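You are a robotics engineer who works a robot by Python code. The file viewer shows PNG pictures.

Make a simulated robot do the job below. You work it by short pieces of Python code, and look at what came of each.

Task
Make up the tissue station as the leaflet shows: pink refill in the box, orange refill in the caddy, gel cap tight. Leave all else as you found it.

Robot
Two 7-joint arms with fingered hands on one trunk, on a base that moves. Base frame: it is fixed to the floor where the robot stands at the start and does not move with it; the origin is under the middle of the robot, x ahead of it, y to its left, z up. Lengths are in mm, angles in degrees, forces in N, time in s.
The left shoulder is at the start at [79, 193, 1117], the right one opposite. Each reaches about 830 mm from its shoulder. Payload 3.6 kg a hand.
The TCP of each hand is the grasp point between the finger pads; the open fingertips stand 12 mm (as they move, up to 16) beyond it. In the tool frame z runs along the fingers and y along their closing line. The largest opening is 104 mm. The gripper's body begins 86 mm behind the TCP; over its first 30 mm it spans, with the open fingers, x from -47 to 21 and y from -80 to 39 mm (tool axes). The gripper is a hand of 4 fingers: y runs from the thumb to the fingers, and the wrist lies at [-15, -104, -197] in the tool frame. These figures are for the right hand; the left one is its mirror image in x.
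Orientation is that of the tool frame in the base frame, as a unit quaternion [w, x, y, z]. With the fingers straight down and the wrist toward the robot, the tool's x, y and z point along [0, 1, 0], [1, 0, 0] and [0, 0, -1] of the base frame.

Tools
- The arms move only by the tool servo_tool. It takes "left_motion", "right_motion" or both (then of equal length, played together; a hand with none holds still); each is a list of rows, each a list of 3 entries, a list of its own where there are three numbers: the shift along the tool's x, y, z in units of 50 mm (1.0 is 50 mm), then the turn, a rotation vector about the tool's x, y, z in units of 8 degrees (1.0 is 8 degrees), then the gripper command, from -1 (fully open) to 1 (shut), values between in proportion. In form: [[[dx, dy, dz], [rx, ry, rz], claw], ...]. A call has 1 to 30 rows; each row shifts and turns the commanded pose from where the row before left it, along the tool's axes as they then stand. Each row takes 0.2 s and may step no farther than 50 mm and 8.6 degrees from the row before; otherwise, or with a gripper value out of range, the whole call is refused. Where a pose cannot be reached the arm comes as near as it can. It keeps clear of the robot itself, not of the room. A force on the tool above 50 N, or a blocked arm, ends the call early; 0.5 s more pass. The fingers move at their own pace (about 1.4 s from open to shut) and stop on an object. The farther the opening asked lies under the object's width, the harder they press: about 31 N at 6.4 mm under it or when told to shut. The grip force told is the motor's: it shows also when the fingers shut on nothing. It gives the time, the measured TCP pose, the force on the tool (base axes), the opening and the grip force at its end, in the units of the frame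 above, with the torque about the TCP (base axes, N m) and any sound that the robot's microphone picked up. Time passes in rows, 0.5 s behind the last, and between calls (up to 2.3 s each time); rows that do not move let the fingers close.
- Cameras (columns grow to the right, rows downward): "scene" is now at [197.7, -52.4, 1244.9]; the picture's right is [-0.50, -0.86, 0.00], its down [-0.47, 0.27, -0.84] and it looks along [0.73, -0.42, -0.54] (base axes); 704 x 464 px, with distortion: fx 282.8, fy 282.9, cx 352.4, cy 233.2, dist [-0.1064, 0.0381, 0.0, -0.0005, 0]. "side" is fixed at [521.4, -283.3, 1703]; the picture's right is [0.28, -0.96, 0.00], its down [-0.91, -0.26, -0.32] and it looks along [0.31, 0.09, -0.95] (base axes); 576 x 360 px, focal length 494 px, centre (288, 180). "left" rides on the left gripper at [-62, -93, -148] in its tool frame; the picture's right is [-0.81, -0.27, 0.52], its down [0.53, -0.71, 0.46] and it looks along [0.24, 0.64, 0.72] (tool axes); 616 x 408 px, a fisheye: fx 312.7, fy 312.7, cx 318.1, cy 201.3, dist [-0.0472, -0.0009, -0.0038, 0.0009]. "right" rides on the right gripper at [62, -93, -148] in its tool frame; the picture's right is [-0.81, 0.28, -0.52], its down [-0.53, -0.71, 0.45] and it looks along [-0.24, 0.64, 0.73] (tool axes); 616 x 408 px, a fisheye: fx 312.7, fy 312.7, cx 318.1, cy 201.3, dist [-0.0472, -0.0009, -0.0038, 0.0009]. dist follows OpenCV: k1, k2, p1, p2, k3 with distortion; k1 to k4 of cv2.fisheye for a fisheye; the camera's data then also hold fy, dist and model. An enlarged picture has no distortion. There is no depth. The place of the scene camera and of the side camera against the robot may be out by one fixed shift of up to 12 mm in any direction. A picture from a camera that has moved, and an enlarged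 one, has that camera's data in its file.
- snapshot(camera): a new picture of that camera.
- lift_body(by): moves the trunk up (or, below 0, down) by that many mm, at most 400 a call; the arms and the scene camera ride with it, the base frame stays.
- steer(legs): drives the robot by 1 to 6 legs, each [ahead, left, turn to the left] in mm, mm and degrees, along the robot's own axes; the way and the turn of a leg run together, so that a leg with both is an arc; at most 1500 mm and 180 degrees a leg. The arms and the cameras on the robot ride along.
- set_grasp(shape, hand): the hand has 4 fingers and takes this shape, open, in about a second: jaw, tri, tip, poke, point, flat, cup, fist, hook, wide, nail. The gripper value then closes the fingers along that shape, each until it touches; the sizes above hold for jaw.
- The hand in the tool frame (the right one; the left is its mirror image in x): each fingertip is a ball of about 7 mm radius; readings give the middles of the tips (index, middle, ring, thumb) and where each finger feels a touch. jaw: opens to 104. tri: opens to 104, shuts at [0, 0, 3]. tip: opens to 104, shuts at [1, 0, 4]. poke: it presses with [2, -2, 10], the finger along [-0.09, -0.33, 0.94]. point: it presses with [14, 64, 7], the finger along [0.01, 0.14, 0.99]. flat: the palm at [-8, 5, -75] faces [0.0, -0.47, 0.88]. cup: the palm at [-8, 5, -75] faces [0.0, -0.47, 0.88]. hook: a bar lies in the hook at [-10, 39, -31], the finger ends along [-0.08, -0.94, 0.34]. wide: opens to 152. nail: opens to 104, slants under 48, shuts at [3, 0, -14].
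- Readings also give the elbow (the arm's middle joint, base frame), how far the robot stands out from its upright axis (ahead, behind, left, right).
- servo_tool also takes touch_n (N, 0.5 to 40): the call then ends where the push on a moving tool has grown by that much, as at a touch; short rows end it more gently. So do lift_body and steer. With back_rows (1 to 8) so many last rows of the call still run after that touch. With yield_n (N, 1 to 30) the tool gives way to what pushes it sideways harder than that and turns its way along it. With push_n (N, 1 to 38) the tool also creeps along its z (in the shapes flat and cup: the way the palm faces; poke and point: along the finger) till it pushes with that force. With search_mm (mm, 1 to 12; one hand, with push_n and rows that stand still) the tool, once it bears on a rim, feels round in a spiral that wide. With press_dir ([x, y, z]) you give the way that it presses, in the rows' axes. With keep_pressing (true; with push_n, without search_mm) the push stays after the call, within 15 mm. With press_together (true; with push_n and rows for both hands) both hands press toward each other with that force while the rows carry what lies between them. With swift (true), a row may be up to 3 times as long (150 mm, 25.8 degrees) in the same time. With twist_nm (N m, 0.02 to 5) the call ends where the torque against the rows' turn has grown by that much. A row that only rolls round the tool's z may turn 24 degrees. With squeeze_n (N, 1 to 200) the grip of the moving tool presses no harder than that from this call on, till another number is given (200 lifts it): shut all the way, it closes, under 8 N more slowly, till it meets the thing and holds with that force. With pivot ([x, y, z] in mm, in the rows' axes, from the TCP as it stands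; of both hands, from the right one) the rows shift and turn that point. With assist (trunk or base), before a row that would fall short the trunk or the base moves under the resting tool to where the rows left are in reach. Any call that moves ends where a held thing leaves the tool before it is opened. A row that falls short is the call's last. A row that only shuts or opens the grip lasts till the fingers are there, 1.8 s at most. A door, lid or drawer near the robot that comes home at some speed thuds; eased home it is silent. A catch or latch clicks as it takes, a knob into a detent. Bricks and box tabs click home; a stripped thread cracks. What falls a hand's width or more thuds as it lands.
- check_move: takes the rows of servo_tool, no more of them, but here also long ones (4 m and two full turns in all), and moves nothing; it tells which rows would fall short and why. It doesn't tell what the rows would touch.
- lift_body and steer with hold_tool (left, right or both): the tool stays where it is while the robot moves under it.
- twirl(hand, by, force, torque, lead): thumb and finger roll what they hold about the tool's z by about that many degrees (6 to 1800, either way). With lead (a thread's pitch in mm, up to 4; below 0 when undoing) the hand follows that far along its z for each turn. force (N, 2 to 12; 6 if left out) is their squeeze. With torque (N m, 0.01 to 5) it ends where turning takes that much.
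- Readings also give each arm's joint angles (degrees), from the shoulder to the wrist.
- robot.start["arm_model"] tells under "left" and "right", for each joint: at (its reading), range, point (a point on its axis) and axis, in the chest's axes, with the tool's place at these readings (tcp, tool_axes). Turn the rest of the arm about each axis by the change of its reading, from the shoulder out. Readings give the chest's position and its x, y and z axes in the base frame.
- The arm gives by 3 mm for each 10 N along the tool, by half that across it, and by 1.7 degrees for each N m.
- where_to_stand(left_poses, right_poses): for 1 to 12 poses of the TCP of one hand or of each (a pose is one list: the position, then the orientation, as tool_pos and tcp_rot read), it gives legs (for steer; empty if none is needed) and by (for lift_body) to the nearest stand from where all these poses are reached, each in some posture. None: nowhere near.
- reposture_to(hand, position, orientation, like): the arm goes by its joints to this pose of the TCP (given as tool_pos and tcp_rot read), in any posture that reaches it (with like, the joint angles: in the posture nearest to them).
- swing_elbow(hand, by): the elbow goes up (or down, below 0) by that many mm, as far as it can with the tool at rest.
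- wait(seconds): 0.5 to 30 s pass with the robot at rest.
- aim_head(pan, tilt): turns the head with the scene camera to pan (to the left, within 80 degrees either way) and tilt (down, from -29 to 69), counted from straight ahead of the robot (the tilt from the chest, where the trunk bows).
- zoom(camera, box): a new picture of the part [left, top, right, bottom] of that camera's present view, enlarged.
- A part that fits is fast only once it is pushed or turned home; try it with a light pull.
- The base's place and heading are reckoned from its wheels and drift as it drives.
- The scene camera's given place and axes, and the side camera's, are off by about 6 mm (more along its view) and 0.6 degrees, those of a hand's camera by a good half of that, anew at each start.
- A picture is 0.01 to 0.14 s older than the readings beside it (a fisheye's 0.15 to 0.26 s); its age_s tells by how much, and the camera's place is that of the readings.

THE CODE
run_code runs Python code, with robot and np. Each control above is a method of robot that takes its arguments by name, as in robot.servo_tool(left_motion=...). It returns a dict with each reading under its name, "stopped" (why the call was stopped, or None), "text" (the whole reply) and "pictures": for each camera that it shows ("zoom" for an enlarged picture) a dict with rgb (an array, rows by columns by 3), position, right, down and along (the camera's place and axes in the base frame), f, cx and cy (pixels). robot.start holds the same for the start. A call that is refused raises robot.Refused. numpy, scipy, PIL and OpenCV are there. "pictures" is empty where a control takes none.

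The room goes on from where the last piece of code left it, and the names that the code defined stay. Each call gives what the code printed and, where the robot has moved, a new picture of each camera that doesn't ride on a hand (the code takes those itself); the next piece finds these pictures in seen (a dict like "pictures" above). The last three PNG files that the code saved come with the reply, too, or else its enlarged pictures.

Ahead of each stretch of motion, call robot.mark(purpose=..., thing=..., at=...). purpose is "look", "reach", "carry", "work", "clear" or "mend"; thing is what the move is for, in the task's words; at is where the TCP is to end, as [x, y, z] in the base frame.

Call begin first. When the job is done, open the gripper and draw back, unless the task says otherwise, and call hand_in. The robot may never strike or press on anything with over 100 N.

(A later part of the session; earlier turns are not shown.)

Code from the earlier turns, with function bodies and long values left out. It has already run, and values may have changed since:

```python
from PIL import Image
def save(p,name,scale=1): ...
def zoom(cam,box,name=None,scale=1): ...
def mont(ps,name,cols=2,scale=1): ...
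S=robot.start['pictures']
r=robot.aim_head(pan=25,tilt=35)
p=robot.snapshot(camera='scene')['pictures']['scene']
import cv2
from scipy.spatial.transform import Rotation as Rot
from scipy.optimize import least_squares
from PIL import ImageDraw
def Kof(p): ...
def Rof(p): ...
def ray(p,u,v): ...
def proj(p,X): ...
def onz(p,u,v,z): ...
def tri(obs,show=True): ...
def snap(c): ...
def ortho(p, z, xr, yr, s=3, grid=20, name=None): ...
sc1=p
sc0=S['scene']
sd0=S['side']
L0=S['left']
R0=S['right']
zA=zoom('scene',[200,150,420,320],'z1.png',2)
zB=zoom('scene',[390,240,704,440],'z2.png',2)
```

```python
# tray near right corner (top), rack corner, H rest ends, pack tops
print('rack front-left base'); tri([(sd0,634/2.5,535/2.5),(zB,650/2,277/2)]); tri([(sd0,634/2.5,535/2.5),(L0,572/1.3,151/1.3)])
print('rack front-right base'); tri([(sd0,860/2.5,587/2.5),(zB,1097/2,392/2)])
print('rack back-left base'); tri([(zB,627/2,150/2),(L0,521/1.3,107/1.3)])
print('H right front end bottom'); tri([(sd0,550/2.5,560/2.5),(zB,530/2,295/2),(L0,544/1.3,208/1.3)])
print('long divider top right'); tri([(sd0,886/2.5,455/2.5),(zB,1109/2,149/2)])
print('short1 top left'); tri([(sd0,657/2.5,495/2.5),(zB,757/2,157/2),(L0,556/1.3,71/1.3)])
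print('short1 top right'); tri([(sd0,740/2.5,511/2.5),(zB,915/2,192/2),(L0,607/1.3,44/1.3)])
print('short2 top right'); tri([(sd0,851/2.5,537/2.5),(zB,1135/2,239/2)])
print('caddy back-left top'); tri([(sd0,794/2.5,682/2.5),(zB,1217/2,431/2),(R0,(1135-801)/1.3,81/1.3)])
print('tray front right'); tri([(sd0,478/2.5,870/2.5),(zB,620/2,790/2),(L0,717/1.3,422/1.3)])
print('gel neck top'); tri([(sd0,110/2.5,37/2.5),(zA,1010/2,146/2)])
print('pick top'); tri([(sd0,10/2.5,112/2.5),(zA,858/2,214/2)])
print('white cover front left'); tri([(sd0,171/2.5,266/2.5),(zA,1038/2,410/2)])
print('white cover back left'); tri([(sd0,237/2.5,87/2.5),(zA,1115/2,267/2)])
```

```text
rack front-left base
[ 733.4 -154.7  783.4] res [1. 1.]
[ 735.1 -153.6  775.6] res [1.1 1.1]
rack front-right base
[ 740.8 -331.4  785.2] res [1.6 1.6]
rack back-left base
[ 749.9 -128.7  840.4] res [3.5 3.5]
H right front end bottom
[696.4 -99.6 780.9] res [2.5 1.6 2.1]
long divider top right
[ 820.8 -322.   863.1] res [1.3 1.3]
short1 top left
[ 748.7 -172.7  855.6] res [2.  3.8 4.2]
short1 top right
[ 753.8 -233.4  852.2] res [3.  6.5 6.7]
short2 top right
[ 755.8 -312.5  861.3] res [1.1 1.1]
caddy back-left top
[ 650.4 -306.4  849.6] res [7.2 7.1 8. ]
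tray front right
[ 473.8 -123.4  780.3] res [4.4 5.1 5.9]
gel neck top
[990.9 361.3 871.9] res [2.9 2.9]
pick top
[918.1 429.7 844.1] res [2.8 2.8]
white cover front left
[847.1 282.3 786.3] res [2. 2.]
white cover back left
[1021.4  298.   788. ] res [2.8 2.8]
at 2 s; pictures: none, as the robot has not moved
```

```python
AM=robot.start['arm_model']
def fk(hand,q,st):
    m=AM[hand]; R=np.eye(3); t=np.zeros(3); pts=[]
    for i in range(7):
        a=np.array(m['axis'][i]); a=a/np.linalg.norm(a); pt=np.array(m['point'][i])
        pts.append(R@pt+t)
        Ri=Rot.from_rotvec(a*np.radians(q[i]-m['at'][i])).as_matrix()
        t=R@(pt-Ri@pt)+t; R=R@Ri
    C=np.array(st['chest axes']).T; c=np.array(st['chest position'])
    return C@(R@np.array(m['tcp'])+t)+c, C@R@np.array(m['tool_axes']).T, np.array([C@x+c for x in pts])
ST=r
for h in ('left','right'):
    P,R_,pts=fk(h,ST[h+'_joint angles'],ST); print(h,P,ST[h+'_tool_pos']); print(pts); print(np.linalg.norm(pts[3]-pts[1]),np.linalg.norm(pts[5]-pts[3]))
ortho(sd0,779,(440,1060),(-520,480),s=1.5,grid=50,name='z1.png')
ortho(sc1,779,(400,1100),(-400,650),s=1.4,grid=50,name='z2.png')
ortho(sc0,779,(400,1100),(-650,300),s=1.4,grid=50,name='z3.png')
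```

```text
left [581.   -4.4 897.5] [581.7, -4.9, 896.1]
[[  78.5  124.8 1117.5]
 [  78.5  192.8 1117.5]
 [ 148.9  199.5 1056.2]
 [ 328.9  196.4  929. ]
 [ 392.4  136.6  970.7]
 [ 476.6   10.6 1094.7]
 [ 509.7   10.6 1050.8]]
313.397324405044 289.4727540095586
right [ 339.3 -454.4  958.4] [339.8, -455.1, 957.7]
[[  78.5 -124.4 1117.5]
 [  78.5 -192.4 1117.5]
 [  65.4 -243.8 1194.7]
 [  53.6 -383.6 1364.6]
 [ 117.1 -427.9 1306.6]
 [ 234.5 -469.4 1155.5]
 [ 267.7 -469.4 1111.6]]
313.3652966584794 289.46624234209975
at 2 s; pictures: z1.png, z2.png, z3.png
```

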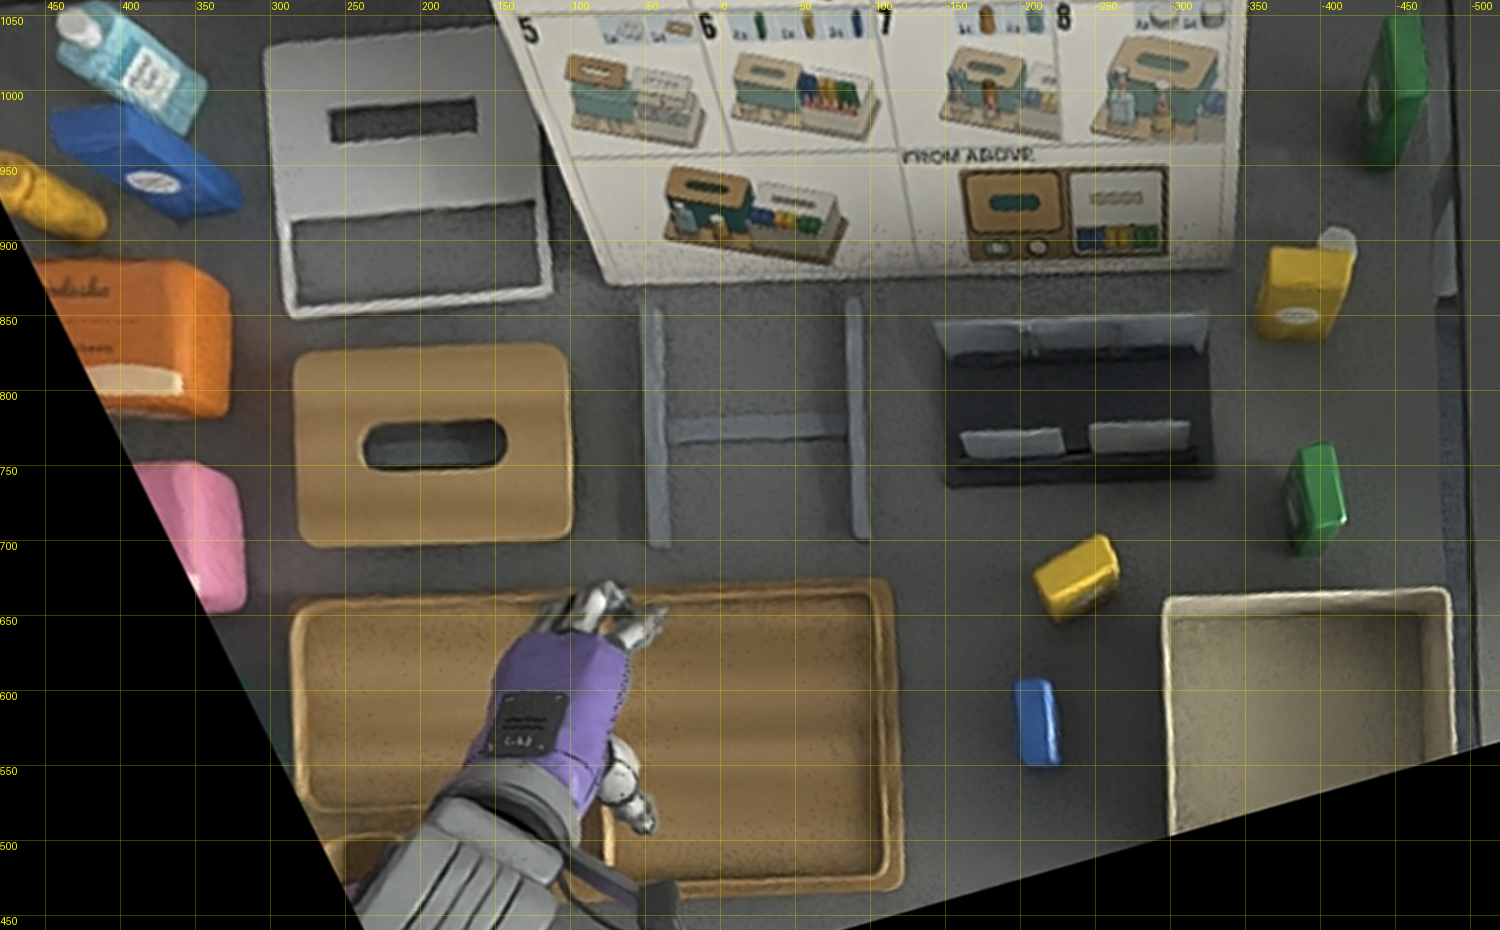

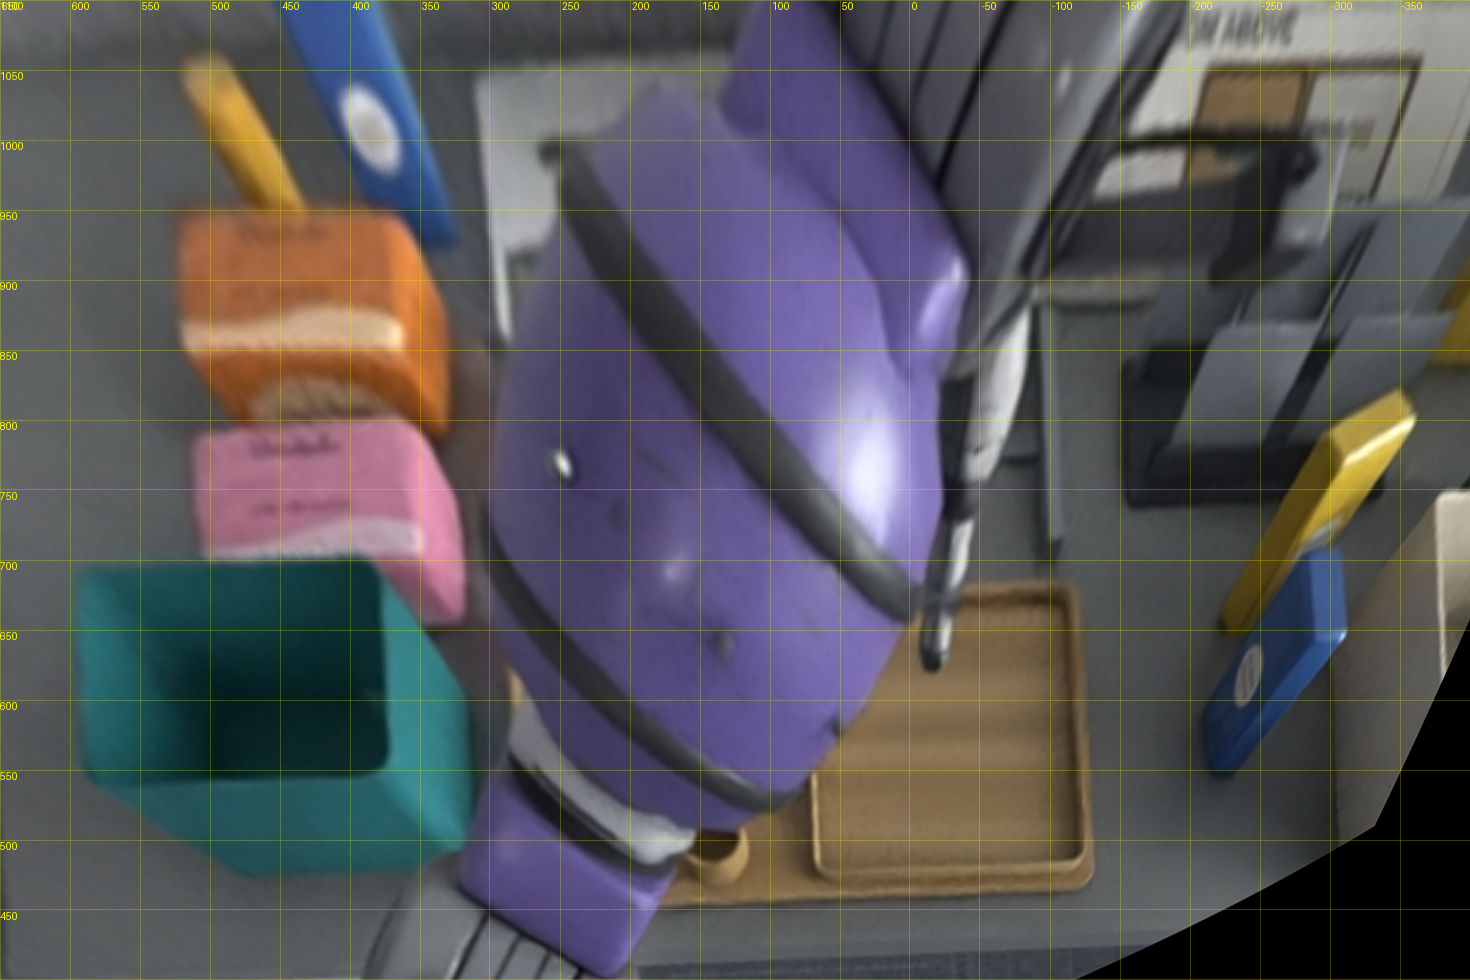

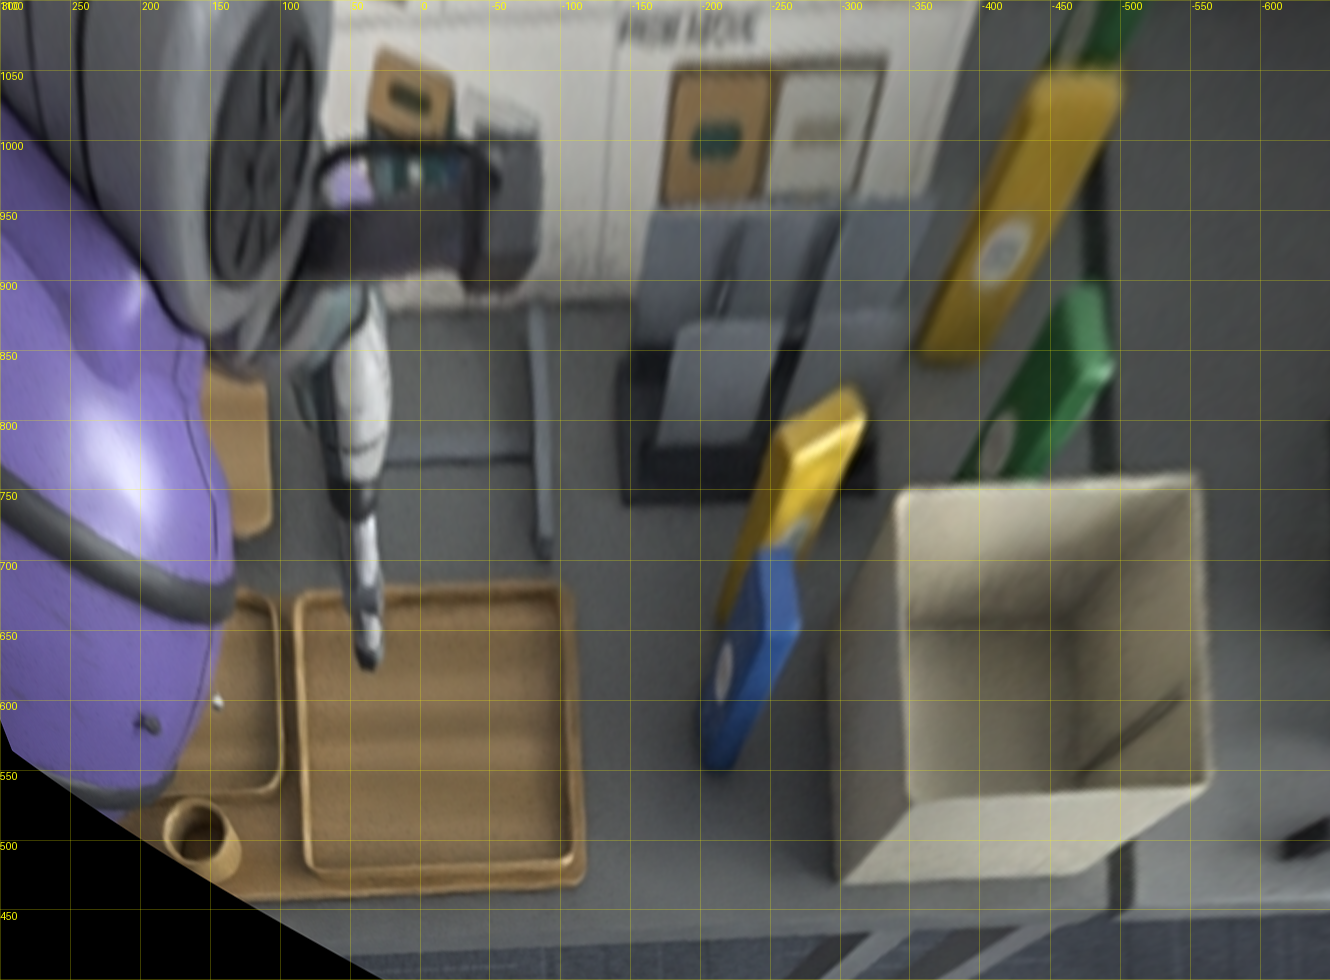

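```python
def zc(cam,X,half,name=None,scale=1):
    # enlarged picture round a 3D point; half = half width in px of the plain picture
    p=snap(cam); H,W=p['rgb'].shape[:2]; u,v=proj(p,np.array(X,float))
    hh=half*H/W; u=min(max(u,half),W-half); v=min(max(v,hh),H-hh)
    z=zoom(cam,[float(u-half),float(v-hh),float(u+half),float(v+hh)],name,scale); z['cam']=cam; return z
zs=zoom('side',[155,0,415,170]); 
zl=zoom('left',[160,0,520,160]); zr=zoom('right',[180,0,380,90]); zsc=zoom('scene',[450,120,670,275])
mont([zs,zl,zr,zsc],'z1.png')
for z in (zs,zl,zr,zsc): print({a:(np.round(b,4).tolist() if a!='model' else b) for a,b in z.items() if a!='rgb'})
tri([(sd0,1024/2.5,74/2.5),(sc1,1318/2,311/2)]);tri([(sd0,912/2.5,424/2.5),(R0,(1199-801)/1.3,75/1.3)]);tri([(sd0,419/2.5,309/2.5),(L0,353/1.3,195/1.3)])
```

```text
{'position': [521.4, -283.3, 1703.0], 'right': [0.2752, -0.9614, 0.0], 'down': [-0.9114, -0.2609, -0.3183], 'along': [0.306, 0.0876, -0.948], 'f': 1047.3, 'cx': 294.4, 'cy': 381.2, 'age_s': 0.107}
{'position': [488.3, -67.5, 1045.0], 'right': [-0.2738, -0.8115, -0.5162], 'down': [-0.7146, 0.5308, -0.4554], 'along': [0.6437, 0.2443, -0.7254], 'f': 361.5, 'cx': 253.4, 'cy': 512.5, 'age_s': 0.239}
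{'position': [247.8, -393.5, 1104.9], 'right': [0.274, -0.8102, 0.5181], 'down': [-0.7119, -0.5331, -0.4571], 'along': [0.6466, -0.2436, -0.7229], 'f': 740.1, 'cx': 436.6, 'cy': 765.5, 'age_s': 0.186}
{'position': [200.6, 43.5, 1240.7], 'right': [0.4234, -0.9059, 0.0], 'down': [-0.5193, -0.2427, -0.8194], 'along': [0.7423, 0.3469, -0.5732], 'f': 778.8, 'cx': -257.7, 'cy': 336.1, 'age_s': 0.032}
[1023.9 -336.9 1045.8] res [0. 0.]
[ 886.9 -347.8  771.2] res [8.9 8.9]
[870.3  69.4 775.1] res [4.7 4.7]
at 2 s; pictures: z1.png
```

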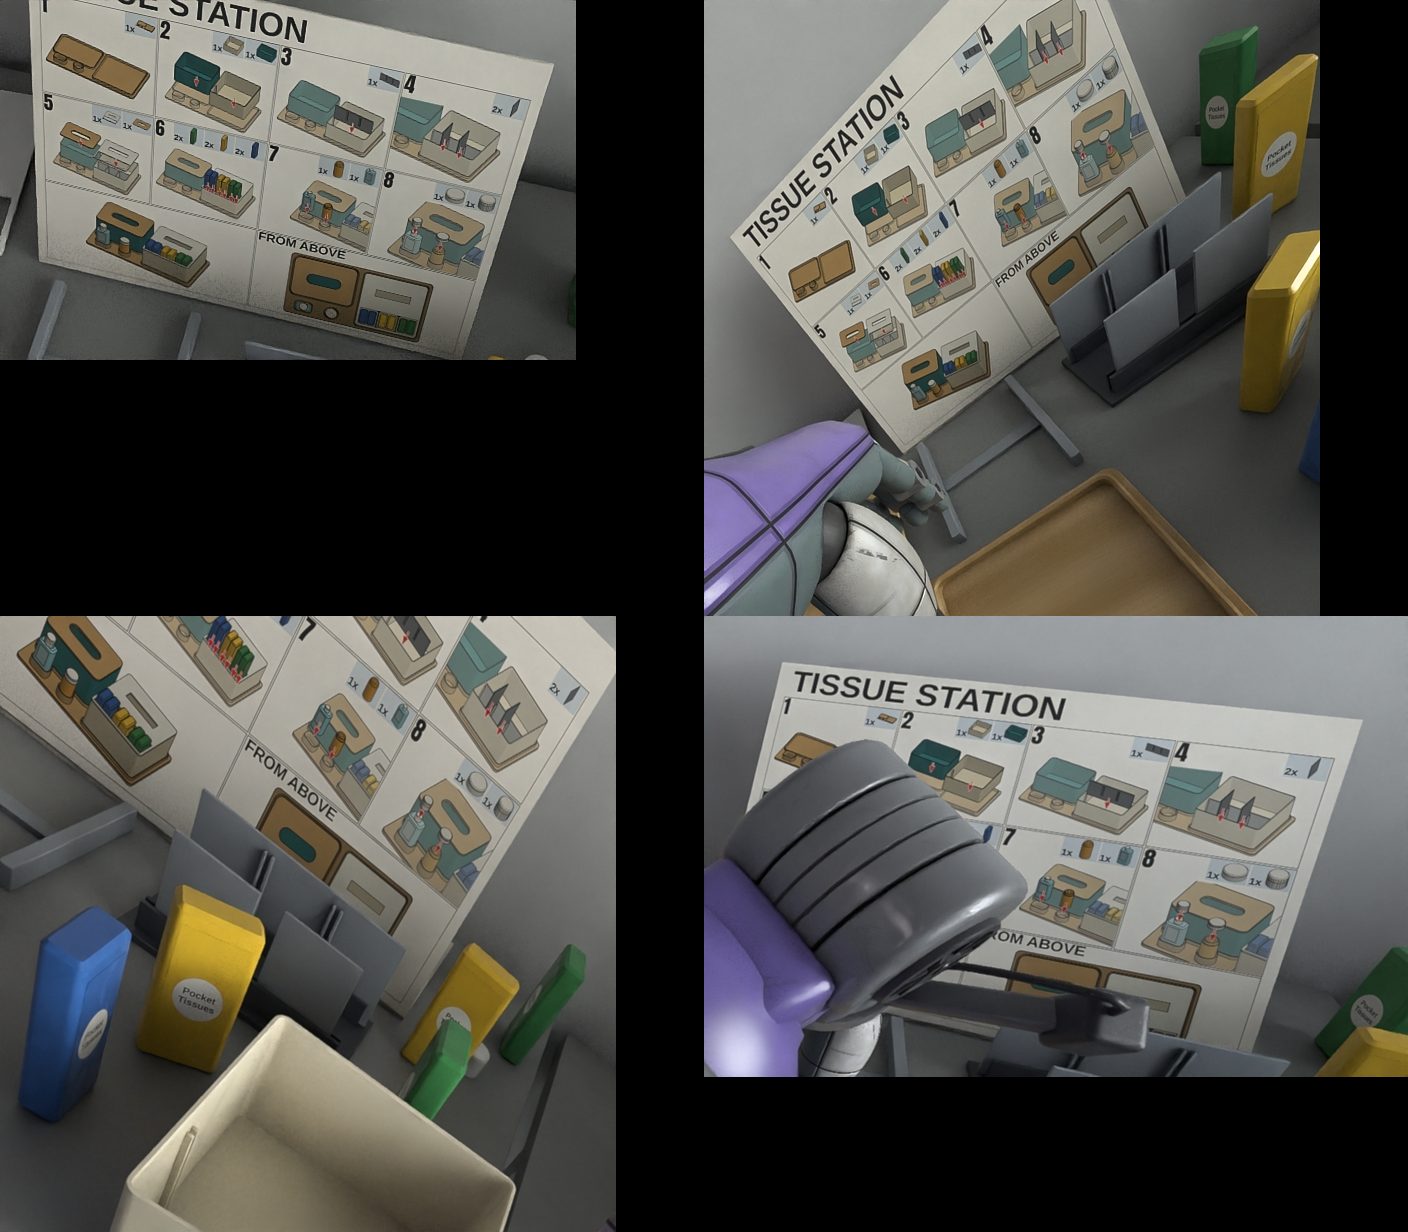

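```python
# ---- calibration state
CAL={c:np.zeros(6) for c in ('side','scene','left','right')}   # rot vec (deg), shift (mm) in camera axes
SHIFT=np.zeros(3); EP={0:np.zeros(3)}; EPOCH=0; POSE={}
def Rz(a): return Rot.from_euler('z',a,degrees=True).as_matrix()
def tag(p,cam):
    p=dict(p); p['cam']=cam; p['ep']=EPOCH
    p['key']=(cam,EPOCH if cam!='side' else 0)+tuple(np.round(p['position'],0))+tuple(np.round(p['along'],2)); return p
def campose(p,cal,shift,ep,dp):
    R=Rot.from_matrix(Rof(p)).as_matrix(); C=np.array(p['position'],float); c=cal+dp
    C=C+R.T@c[3:]; R=Rot.from_rotvec(np.radians(c[:3])).as_matrix()@R
    if p['cam']=='scene': C=C+shift
    if p['cam']!='side':
        Q=Rz(ep[2]); C=Q@C+np.array([ep[0],ep[1],0]); R=R@Q.T
    return R,C
def cal(p,own=True):
    if p.get('calibrated'): p=p['raw']
    R,C=campose(p,CAL[p['cam']],SHIFT,EP[p['ep']],POSE.get(p['key'],np.zeros(6)) if own else np.zeros(6))
    q=dict(p); q.update(position=C,right=R[0],down=R[1],along=R[2],calibrated=True,raw=p); return q
def snap(c): return tag(robot.snapshot(camera=c)['pictures'][c],c)
def zoom(cam,box,name=None,scale=1):
    p=tag(robot.zoom(camera=cam,box=[float(b) for b in box])['pictures']['zoom'],cam)
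    if name: save(p,name,scale)
    return p
def zc(cam,X,half,name=None,scale=1):
    p=cal(snap(cam)); H,W=p['rgb'].shape[:2]; u,v=proj(p,np.array(X,float))
    hh=half*H/W; u=min(max(u,half),W-half); v=min(max(v,hh),H-hh)
    return zoom(cam,[u-half,v-hh,u+half,v+hh],name,scale)
sd0=tag(sd0,'side'); sc0=tag(sc0,'scene'); sc1=tag(sc1,'scene'); L0=tag(L0,'left'); R0=tag(R0,'right'); zA=tag(zA,'scene'); zB=tag(zB,'scene')
zs=tag(zs,'side'); zl=tag(zl,'left'); zr=tag(zr,'right'); zsc=tag(zsc,'scene')
# leaflet frame: origin bottom left, u to the right, w up the sheet
def leaf_axes(L):
    yaw,tilt,roll=L[3:6]; Q=Rz(yaw); u=Q@np.array([0,-1,0.]); w=Q@np.array([np.sin(np.radians(tilt)),0,np.cos(np.radians(tilt))])
    c,s=np.cos(np.radians(roll)),np.sin(np.radians(roll)); return L[:3],c*u+s*w,-s*u+c*w
LEAF=np.array([870,72,779,1.7,26.,0])
def leafX(ab,L=None):
    o,u,w=leaf_axes(LEAF if L is None else L); ab=np.asarray(ab,float); return o+ab[...,:1]*u+ab[...,1:]*w
AS=2.5
def leafwarp(p,H=None):
    a,b=np.meshgrid(np.arange(0,int(440*AS))/AS-10,310-np.arange(0,int(320*AS))/AS)
    X=leafX(np.stack([a,b],-1)); uv=proj(p,X).astype(np.float32)
    behind=((X-p['position'])@p['along'])<20; uv[behind]=-10
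    g=cv2.cvtColor(p['rgb'],cv2.COLOR_RGB2GRAY)
    return cv2.remap(g,uv[...,0],uv[...,1],cv2.INTER_CUBIC)
tiles=[zoom('side',b) for b in ([155,0,295,87.5],[275,5,415,92.5],[155,70,295,157.5],[260,85,400,172.5])]
ws=[leafwarp(t).astype(float) for t in tiles]
wt=[cv2.distanceTransform((w>0).astype(np.uint8),cv2.DIST_L2,3).clip(0,30)**2 for w in ws]
ATL=(sum(a*b for a,b in zip(ws,wt))/(sum(wt)+1e-6)).astype(np.uint8); LEAF0=LEAF.copy()
mont([np.dstack([x]*3) for x in (ATL,leafwarp(zl),leafwarp(zr),leafwarp(zsc))],'z1.png',scale=0.7)
```

```text
at 2 s; pictures: z1.png
```

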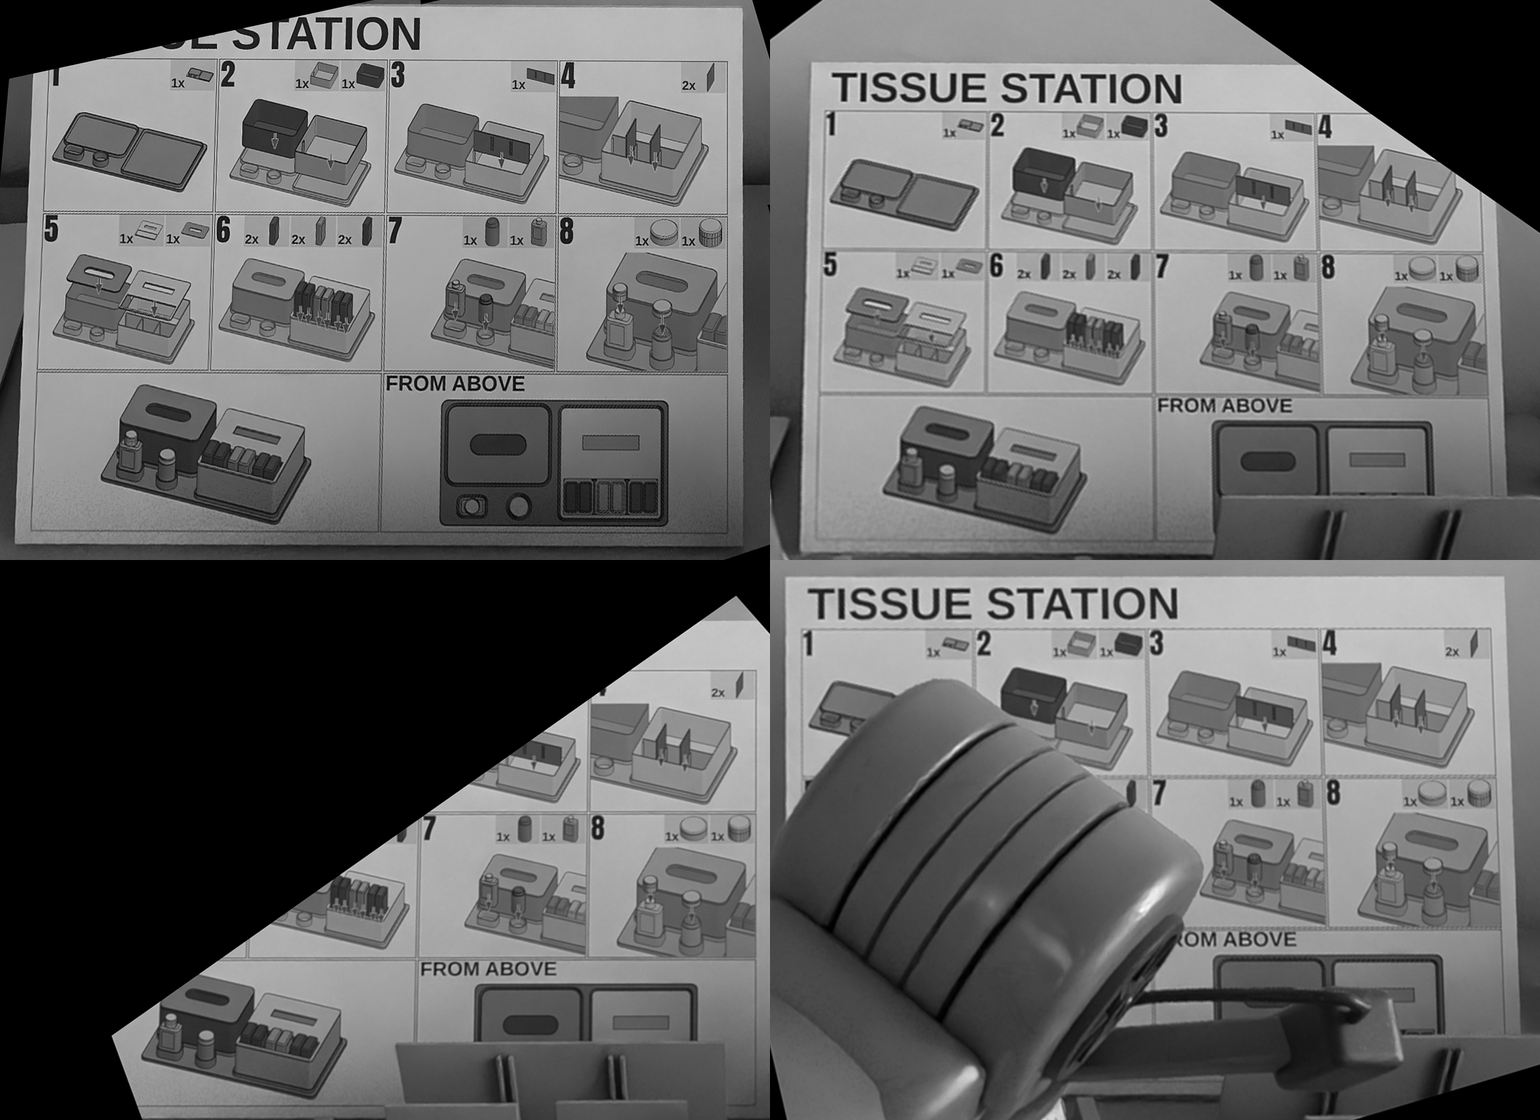

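```python
sift=cv2.SIFT_create(4000,contrastThreshold=0.02)
def norm8(g):
    g=g.astype(np.float32); m=cv2.GaussianBlur(g,(0,0),25)+5; return np.clip(g/m*150,0,255).astype(np.uint8)
AN=norm8(ATL); kA,dA=sift.detectAndCompute(AN,None)
mask=np.zeros_like(ATL); mask[30:755,50:1035]=255; mask[cv2.erode((ATL>0).astype(np.uint8),np.ones((61,61)))==0]=0
ANCH=cv2.goodFeaturesToTrack(cv2.GaussianBlur(AN,(0,0),2),70,0.03,55,mask=mask,blockSize=21)[:,0].round().astype(int)
def px2ab(q): q=np.asarray(q,float); return np.stack([q[...,0]/AS-10,310-q[...,1]/AS],-1)
def leafmatch(p,thr=0.85):
    pc=cal(p); W=norm8(leafwarp(pc)); k,d=sift.detectAndCompute(W,None)
    if d is None or len(k)<10: return {}
    ms=[m for m,n in cv2.BFMatcher().knnMatch(dA,d,k=2) if m.distance<0.75*n.distance and np.hypot(*(np.array(kA[m.queryIdx].pt)-k[m.trainIdx].pt))<150]
    if len(ms)<10: return {}
    H,inl=cv2.findHomography(np.float32([kA[m.queryIdx].pt for m in ms]),np.float32([k[m.trainIdx].pt for m in ms]),cv2.RANSAC,3)
    if H is None or inl.sum()<10: return {}
    W2=cv2.warpPerspective(W,H,(ATL.shape[1],ATL.shape[0]),flags=cv2.INTER_CUBIC|cv2.WARP_INVERSE_MAP)
    A=cv2.GaussianBlur(AN,(0,0),1.5); B=cv2.GaussianBlur(W2,(0,0),1.2); out={}
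    for i,(x,y) in enumerate(ANCH):
        h=22; s=5
        if min(x,y)<h+s or y+h+s>=A.shape[0] or x+h+s>=A.shape[1]: continue
        Bp=B[y-h-s:y+h+s+1,x-h-s:x+h+s+1]
        if (Bp<3).any(): continue
        c=cv2.matchTemplate(Bp,A[y-h:y+h+1,x-h:x+h+1],cv2.TM_CCOEFF_NORMED); j,k_=np.unravel_index(c.argmax(),c.shape)
        if c[j,k_]<thr or j in(0,2*s) or k_ in(0,2*s): continue
        dx=k_-s+0.5*(c[j,k_-1]-c[j,k_+1])/(c[j,k_-1]-2*c[j,k_]+c[j,k_+1]); dy=j-s+0.5*(c[j-1,k_]-c[j+1,k_])/(c[j-1,k_]-2*c[j,k_]+c[j+1,k_])
        q=cv2.perspectiveTransform(np.array([[[x+dx,y+dy]]],float),H)[0,0]
        out[i]=proj(pc,leafX(px2ab(q)))
    return out
ANCH_X0=leafX(px2ab(ANCH),LEAF0)   # with the side camera's reported pose these give the side rays
SIDE_UV=proj(sd0,ANCH_X0)
LOBS=[]; POBS={}   # leaflet observations; free points: name -> list of (picture,u,v,sigma px)
def addleaf(p):
    m=leafmatch(p)
    if len(m)>=5: LOBS.append(({k:v for k,v in p.items() if k!='rgb'},np.array(list(m.keys())),np.array(list(m.values()))))
    return len(m)
print(len(ANCH),[addleaf(p) for p in (zl,zr,zsc,sc0)])
```

```text
70 [62, 31, 39, 38]
at 2 s; pictures: none, as the robot has not moved
```

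```python
from scipy.sparse import lil_matrix
PTS={}; ZG={}; ZV={}; FIX=[]   # ZG: point -> height group ; FIX: (picture,u,v,X_robot,sigma_mm)
EPS={}
def light(p): return {k:v for k,v in (p['raw'] if p.get('calibrated') else p).items() if k!='rgb'}
def ba(verbose=True):
    global SHIFT,LEAF
    cams=list(CAL); eps=[e for e in EP if e>0]
    pics=[o[0] for o in LOBS]+[o[0] for L in POBS.values() for o in L]+[f[0] for f in FIX]
    keys=sorted({p['key'] for p in pics if p['cam']!='side'},key=str); names=list(POBS)
    for n in names:
        if n not in PTS: PTS[n]=tri([(cal(p),u,v) for p,u,v,s in POBS[n]],False)
    x0=np.concatenate([CAL[c] for c in cams]+[SHIFT,LEAF]+[EP[e] for e in eps]+[POSE.get(k,np.zeros(6)) for k in keys]+[PTS[n] for n in names])
    def unpack(x):
        i=0; C={}
        for c in cams: C[c]=x[i:i+6]; i+=6
        sh=x[i:i+3]; L=x[i+3:i+9]; i+=9; E={0:np.zeros(3)}
        for e in eps: E[e]=x[i:i+3]; i+=3
        P={}
        for k in keys: P[k]=x[i:i+6]; i+=6
        X={}
        for n in names: X[n]=x[i:i+3]; i+=3
        return C,sh,L,E,P,X
    def res(x,rep=False):
        C,sh,L,E,P,X=unpack(x); out=[]; cache={}
        def cp(p):
            k=id(p)
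            if k not in cache:
                R,c=campose(p,C[p['cam']],sh,E[p['ep']],P.get(p['key'],np.zeros(6))); q=dict(p); q.update(position=c,right=R[0],down=R[1],along=R[2]); cache[k]=q
            return cache[k]
        s=cp(sd0); d=np.c_[(SIDE_UV-[s['cx'],s['cy']])/s['f'],np.ones(len(SIDE_UV))]@Rof(s)
        o,u,w=leaf_axes(L); n=np.cross(u,w); A=s['position']+d*(((o-s['position'])@n)/(d@n))[:,None]
        for p,idx,uv in LOBS:
            e=proj(cp(p),A[idx])-uv; out.append(e.ravel()/0.3)
            if rep: print(p['cam'],p['ep'],len(idx),'rms px %.2f'%np.sqrt((e**2).mean()),np.round(P[p['key']],2).tolist())
        for n_ in names:
            ee=[]
            for p,u_,v_,sg in POBS[n_]:
                e=proj(cp(p),X[n_])-[u_,v_]; out.append(e/sg); ee.append(np.hypot(*e))
            if rep: print(n_,X[n_],np.array(ee))
        for g in set(ZG.values()):
            zz=np.array([X[n_][2] for n_ in names if ZG.get(n_)==g])
            if len(zz): out.append((zz-zz.mean())/0.15)
        for p,u_,v_,Xr,sg in FIX:
            q=cp(p); ep=E[p['ep']]; Xw=Rz(ep[2])@Xr+[ep[0],ep[1],0]; e=(proj(q,Xw)-[u_,v_])*np.linalg.norm(Xw-q['position'])/q['f']; out.append(e/sg)
            if rep: print('fix',p['cam'],e)
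        for c in cams: out.append(C[c]/({'side':[.45]*3+[8,8,9],'scene':[.45]*3+[4,4,6]}.get(c,[.25]*3+[2,2,3])))
        out.append(sh/6); out.append([(L[1]-72)/1,(L[2]-779)/1,L[5]/1.])
        for k in keys: out.append(P[k]/([.04]*3+[.3]*3))
        for e in eps: out.append((E[e]-EPS.get(e,np.zeros(3)))/[30,30,3])
        return np.concatenate([np.ravel(o) for o in out])
    s=least_squares(res,x0,loss='soft_l1',f_scale=2,x_scale='jac',max_nfev=40)
    C,sh,L,E,P,X=unpack(s.x); CAL.update(C); SHIFT=sh; LEAF=L; EP.update(E); POSE.update(P); PTS.update(X)
    if verbose:
        res(s.x,True)
        sd=np.sqrt(np.diag(np.linalg.pinv(s.jac.T@s.jac)))
        for i,c in enumerate(cams): print(c,np.round(CAL[c],2).tolist(),'+-',np.round(sd[6*i:6*i+6],2).tolist())
        print('shift',SHIFT,'leaf',LEAF,'EP',{e:np.round(v,2).tolist() for e,v in EP.items()},'cost',s.cost)
ba()
print([addleaf(p) for p in (zoom('left',[200,0,400,110]),zoom('right',[215,0,335,50]),zoom('scene',[530,140,660,235]))]); ba()
```

```text
left 0 62 rms px 0.04 [-0.0, -0.0, 0.0, 0.0, -0.01, 0.01]
right 0 31 rms px 0.07 [-0.0, 0.01, -0.0, -0.01, -0.01, -0.03]
scene 0 39 rms px 0.26 [-0.0, 0.01, 0.0, -0.01, -0.01, 0.02]
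scene 0 38 rms px 0.12 [0.0, -0.01, -0.0, 0.03, 0.01, -0.0]
side [-0.29, -0.38, 0.16, 5.52, -1.55, 3.85] +- [0.13, 0.1, 0.15, 2.14, 3.2, 3.84]
scene [0.15, -0.16, -0.24, 4.75, 0.35, 17.04] +- [0.09, 0.15, 0.11, 1.24, 3.4, 2.65]
left [-0.07, -0.09, 0.2, 0.09, -0.58, 1.06] +- [0.14, 0.13, 0.13, 1.71, 1.58, 2.59]
right [-0.06, 0.27, -0.01, -0.31, -0.3, -3.64] +- [0.17, 0.12, 0.13, 1.66, 1.78, 2.4]
shift [-1.3 -1.9 -7.5] leaf [894.8  72.  779.    1.7  30.1  -0. ] EP {0: [0.0, 0.0, 0.0]} cost 33.74869657983143
[34, 15, 26]
left 0 62 rms px 0.08 [-0.0, -0.0, 0.0, 0.01, -0.01, 0.01]
right 0 31 rms px 0.09 [0.0, 0.01, 0.0, -0.0, -0.01, -0.04]
scene 0 39 rms px 0.27 [-0.0, 0.01, 0.0, -0.01, -0.01, 0.02]
scene 0 38 rms px 0.12 [0.0, -0.01, -0.0, 0.03, 0.02, 0.0]
left 0 34 rms px 0.09 [-0.0, -0.0, 0.0, 0.01, -0.01, 0.01]
right 0 15 rms px 0.13 [0.0, 0.01, 0.0, -0.0, -0.01, -0.04]
scene 0 26 rms px 0.10 [-0.0, 0.01, 0.0, -0.01, -0.01, 0.02]
side [-0.33, -0.34, 0.2, 6.42, -1.29, 3.44] +- [0.11, 0.09, 0.15, 2.01, 3.04, 3.8]
scene [0.14, -0.16, -0.24, 4.87, 0.33, 17.16] +- [0.09, 0.14, 0.11, 1.2, 3.4, 2.65]
left [-0.11, -0.05, 0.21, 0.33, -0.39, 1.48] +- [0.13, 0.12, 0.13, 1.7, 1.55, 2.64]
right [0.0, 0.25, 0.0, -0.17, -0.58, -4.31] +- [0.15, 0.12, 0.13, 1.64, 1.77, 2.41]
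shift [-1.6 -1.7 -7.5] leaf [895.5  72.  779.    1.8  30.   -0. ] EP {0: [0.0, 0.0, 0.0]} cost 49.64082407332328
at 2 s; pictures: 035_zoom.png, 036_zoom.png, 037_zoom.png
```

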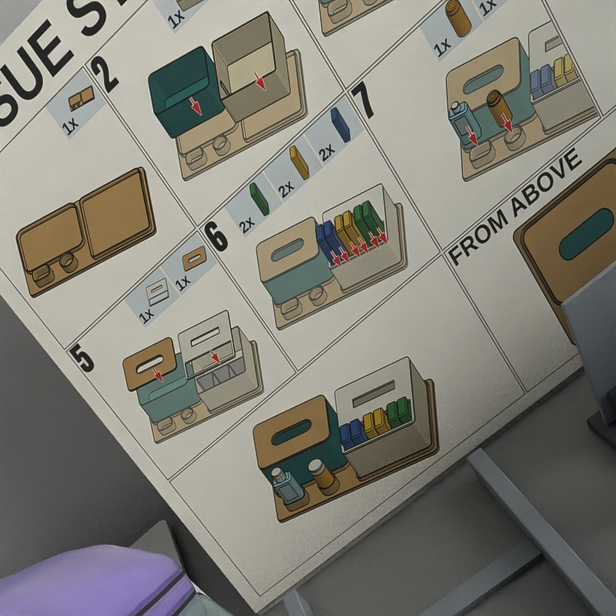

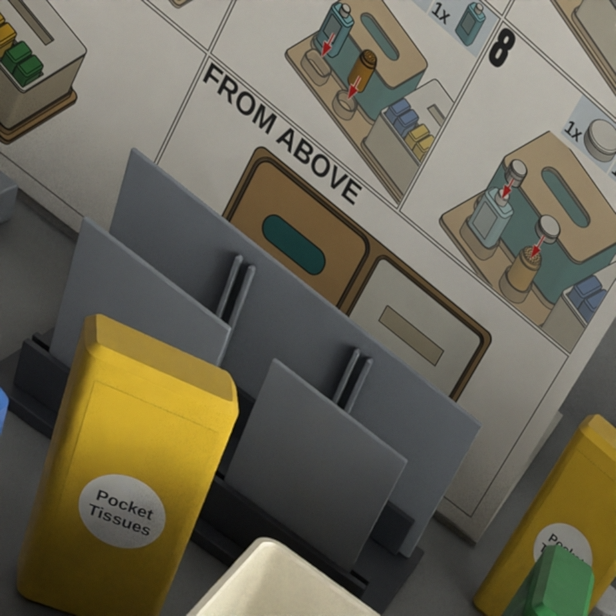

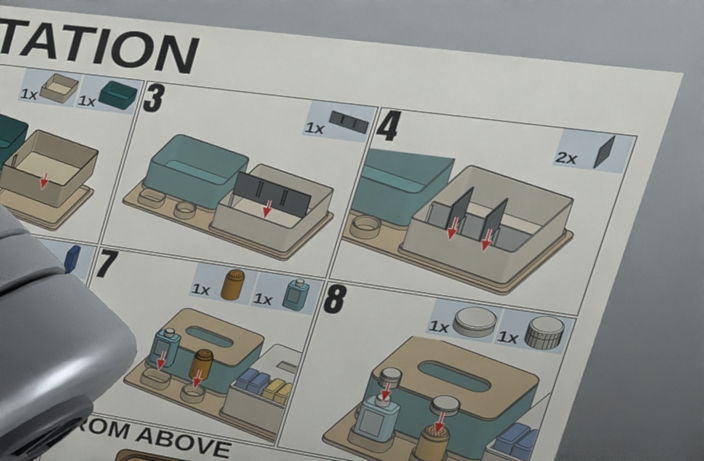

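```python
LEAFs=LEAF.copy(); CALs=CAL['side'].copy(); LEAF=LEAF0.copy(); CAL['side']=np.zeros(6)
m=leafmatch(sd0,0.6); print(len(m),np.round(np.mean([m[i]-SIDE_UV[i] for i in m],0),2).tolist())
m=leafmatch(zs,0.6); print(len(m),np.round(np.mean([m[i]-proj(zs,ANCH_X0[i]) for i in m],0),2).tolist())
LEAF=LEAFs; CAL['side']=CALs
def gridim(p,scale=2,step=50,pts=None,lines=None,gamma=1.0):
    a=p['rgb']
    if gamma!=1: a=(255*(a/255.)**gamma).astype(np.uint8)
    im=Image.fromarray(a).resize((int(a.shape[1]*scale),int(a.shape[0]*scale)),Image.LANCZOS); d=ImageDraw.Draw(im,'RGBA')
    if step:
        for x in range(0,a.shape[1],step): d.line([(x*scale,0),(x*scale,8)],fill=(255,255,0,255)); d.text((x*scale+2,8),str(x),fill=(255,255,0,255))
        for y in range(0,a.shape[0],step): d.line([(0,y*scale),(8,y*scale)],fill=(255,255,0,255)); d.text((10,y*scale-4),str(y),fill=(255,255,0,255))
    pc=cal(p)
    for X in (pts if pts is not None else []):
        u,v=proj(pc,np.array(X,float))*scale; d.ellipse([u-2,v-2,u+2,v+2],fill=(255,0,0,255))
    cols=[(255,0,0,220),(0,255,0,220),(0,255,255,220),(255,0,255,220),(255,255,0,220)]
    for i,Ln in enumerate(lines or []):
        Ln=np.array(Ln,float); 
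        if ((Ln-pc['position'])@pc['along']).min()<5: continue
        uv=proj(pc,Ln)*scale; d.line([tuple(x) for x in uv],fill=cols[i%5],width=1)
    return np.array(im)
def show(p,name,scale=2,**k): save(gridim(p,scale,**k),name)
a1=zc('side',[800,-240,810],60); a2=zc('left',[800,-240,810],62); a3=zc('right',[800,-240,810],52)
show(a1,'z1.png',gamma=.7);show(a2,'z2.png',gamma=.7);show(a3,'z3.png',gamma=.7)
```

```text
70 [-0.43, -0.12]
70 [-0.33, -0.06]
at 2 s; pictures: z1.png, z2.png, z3.png
```

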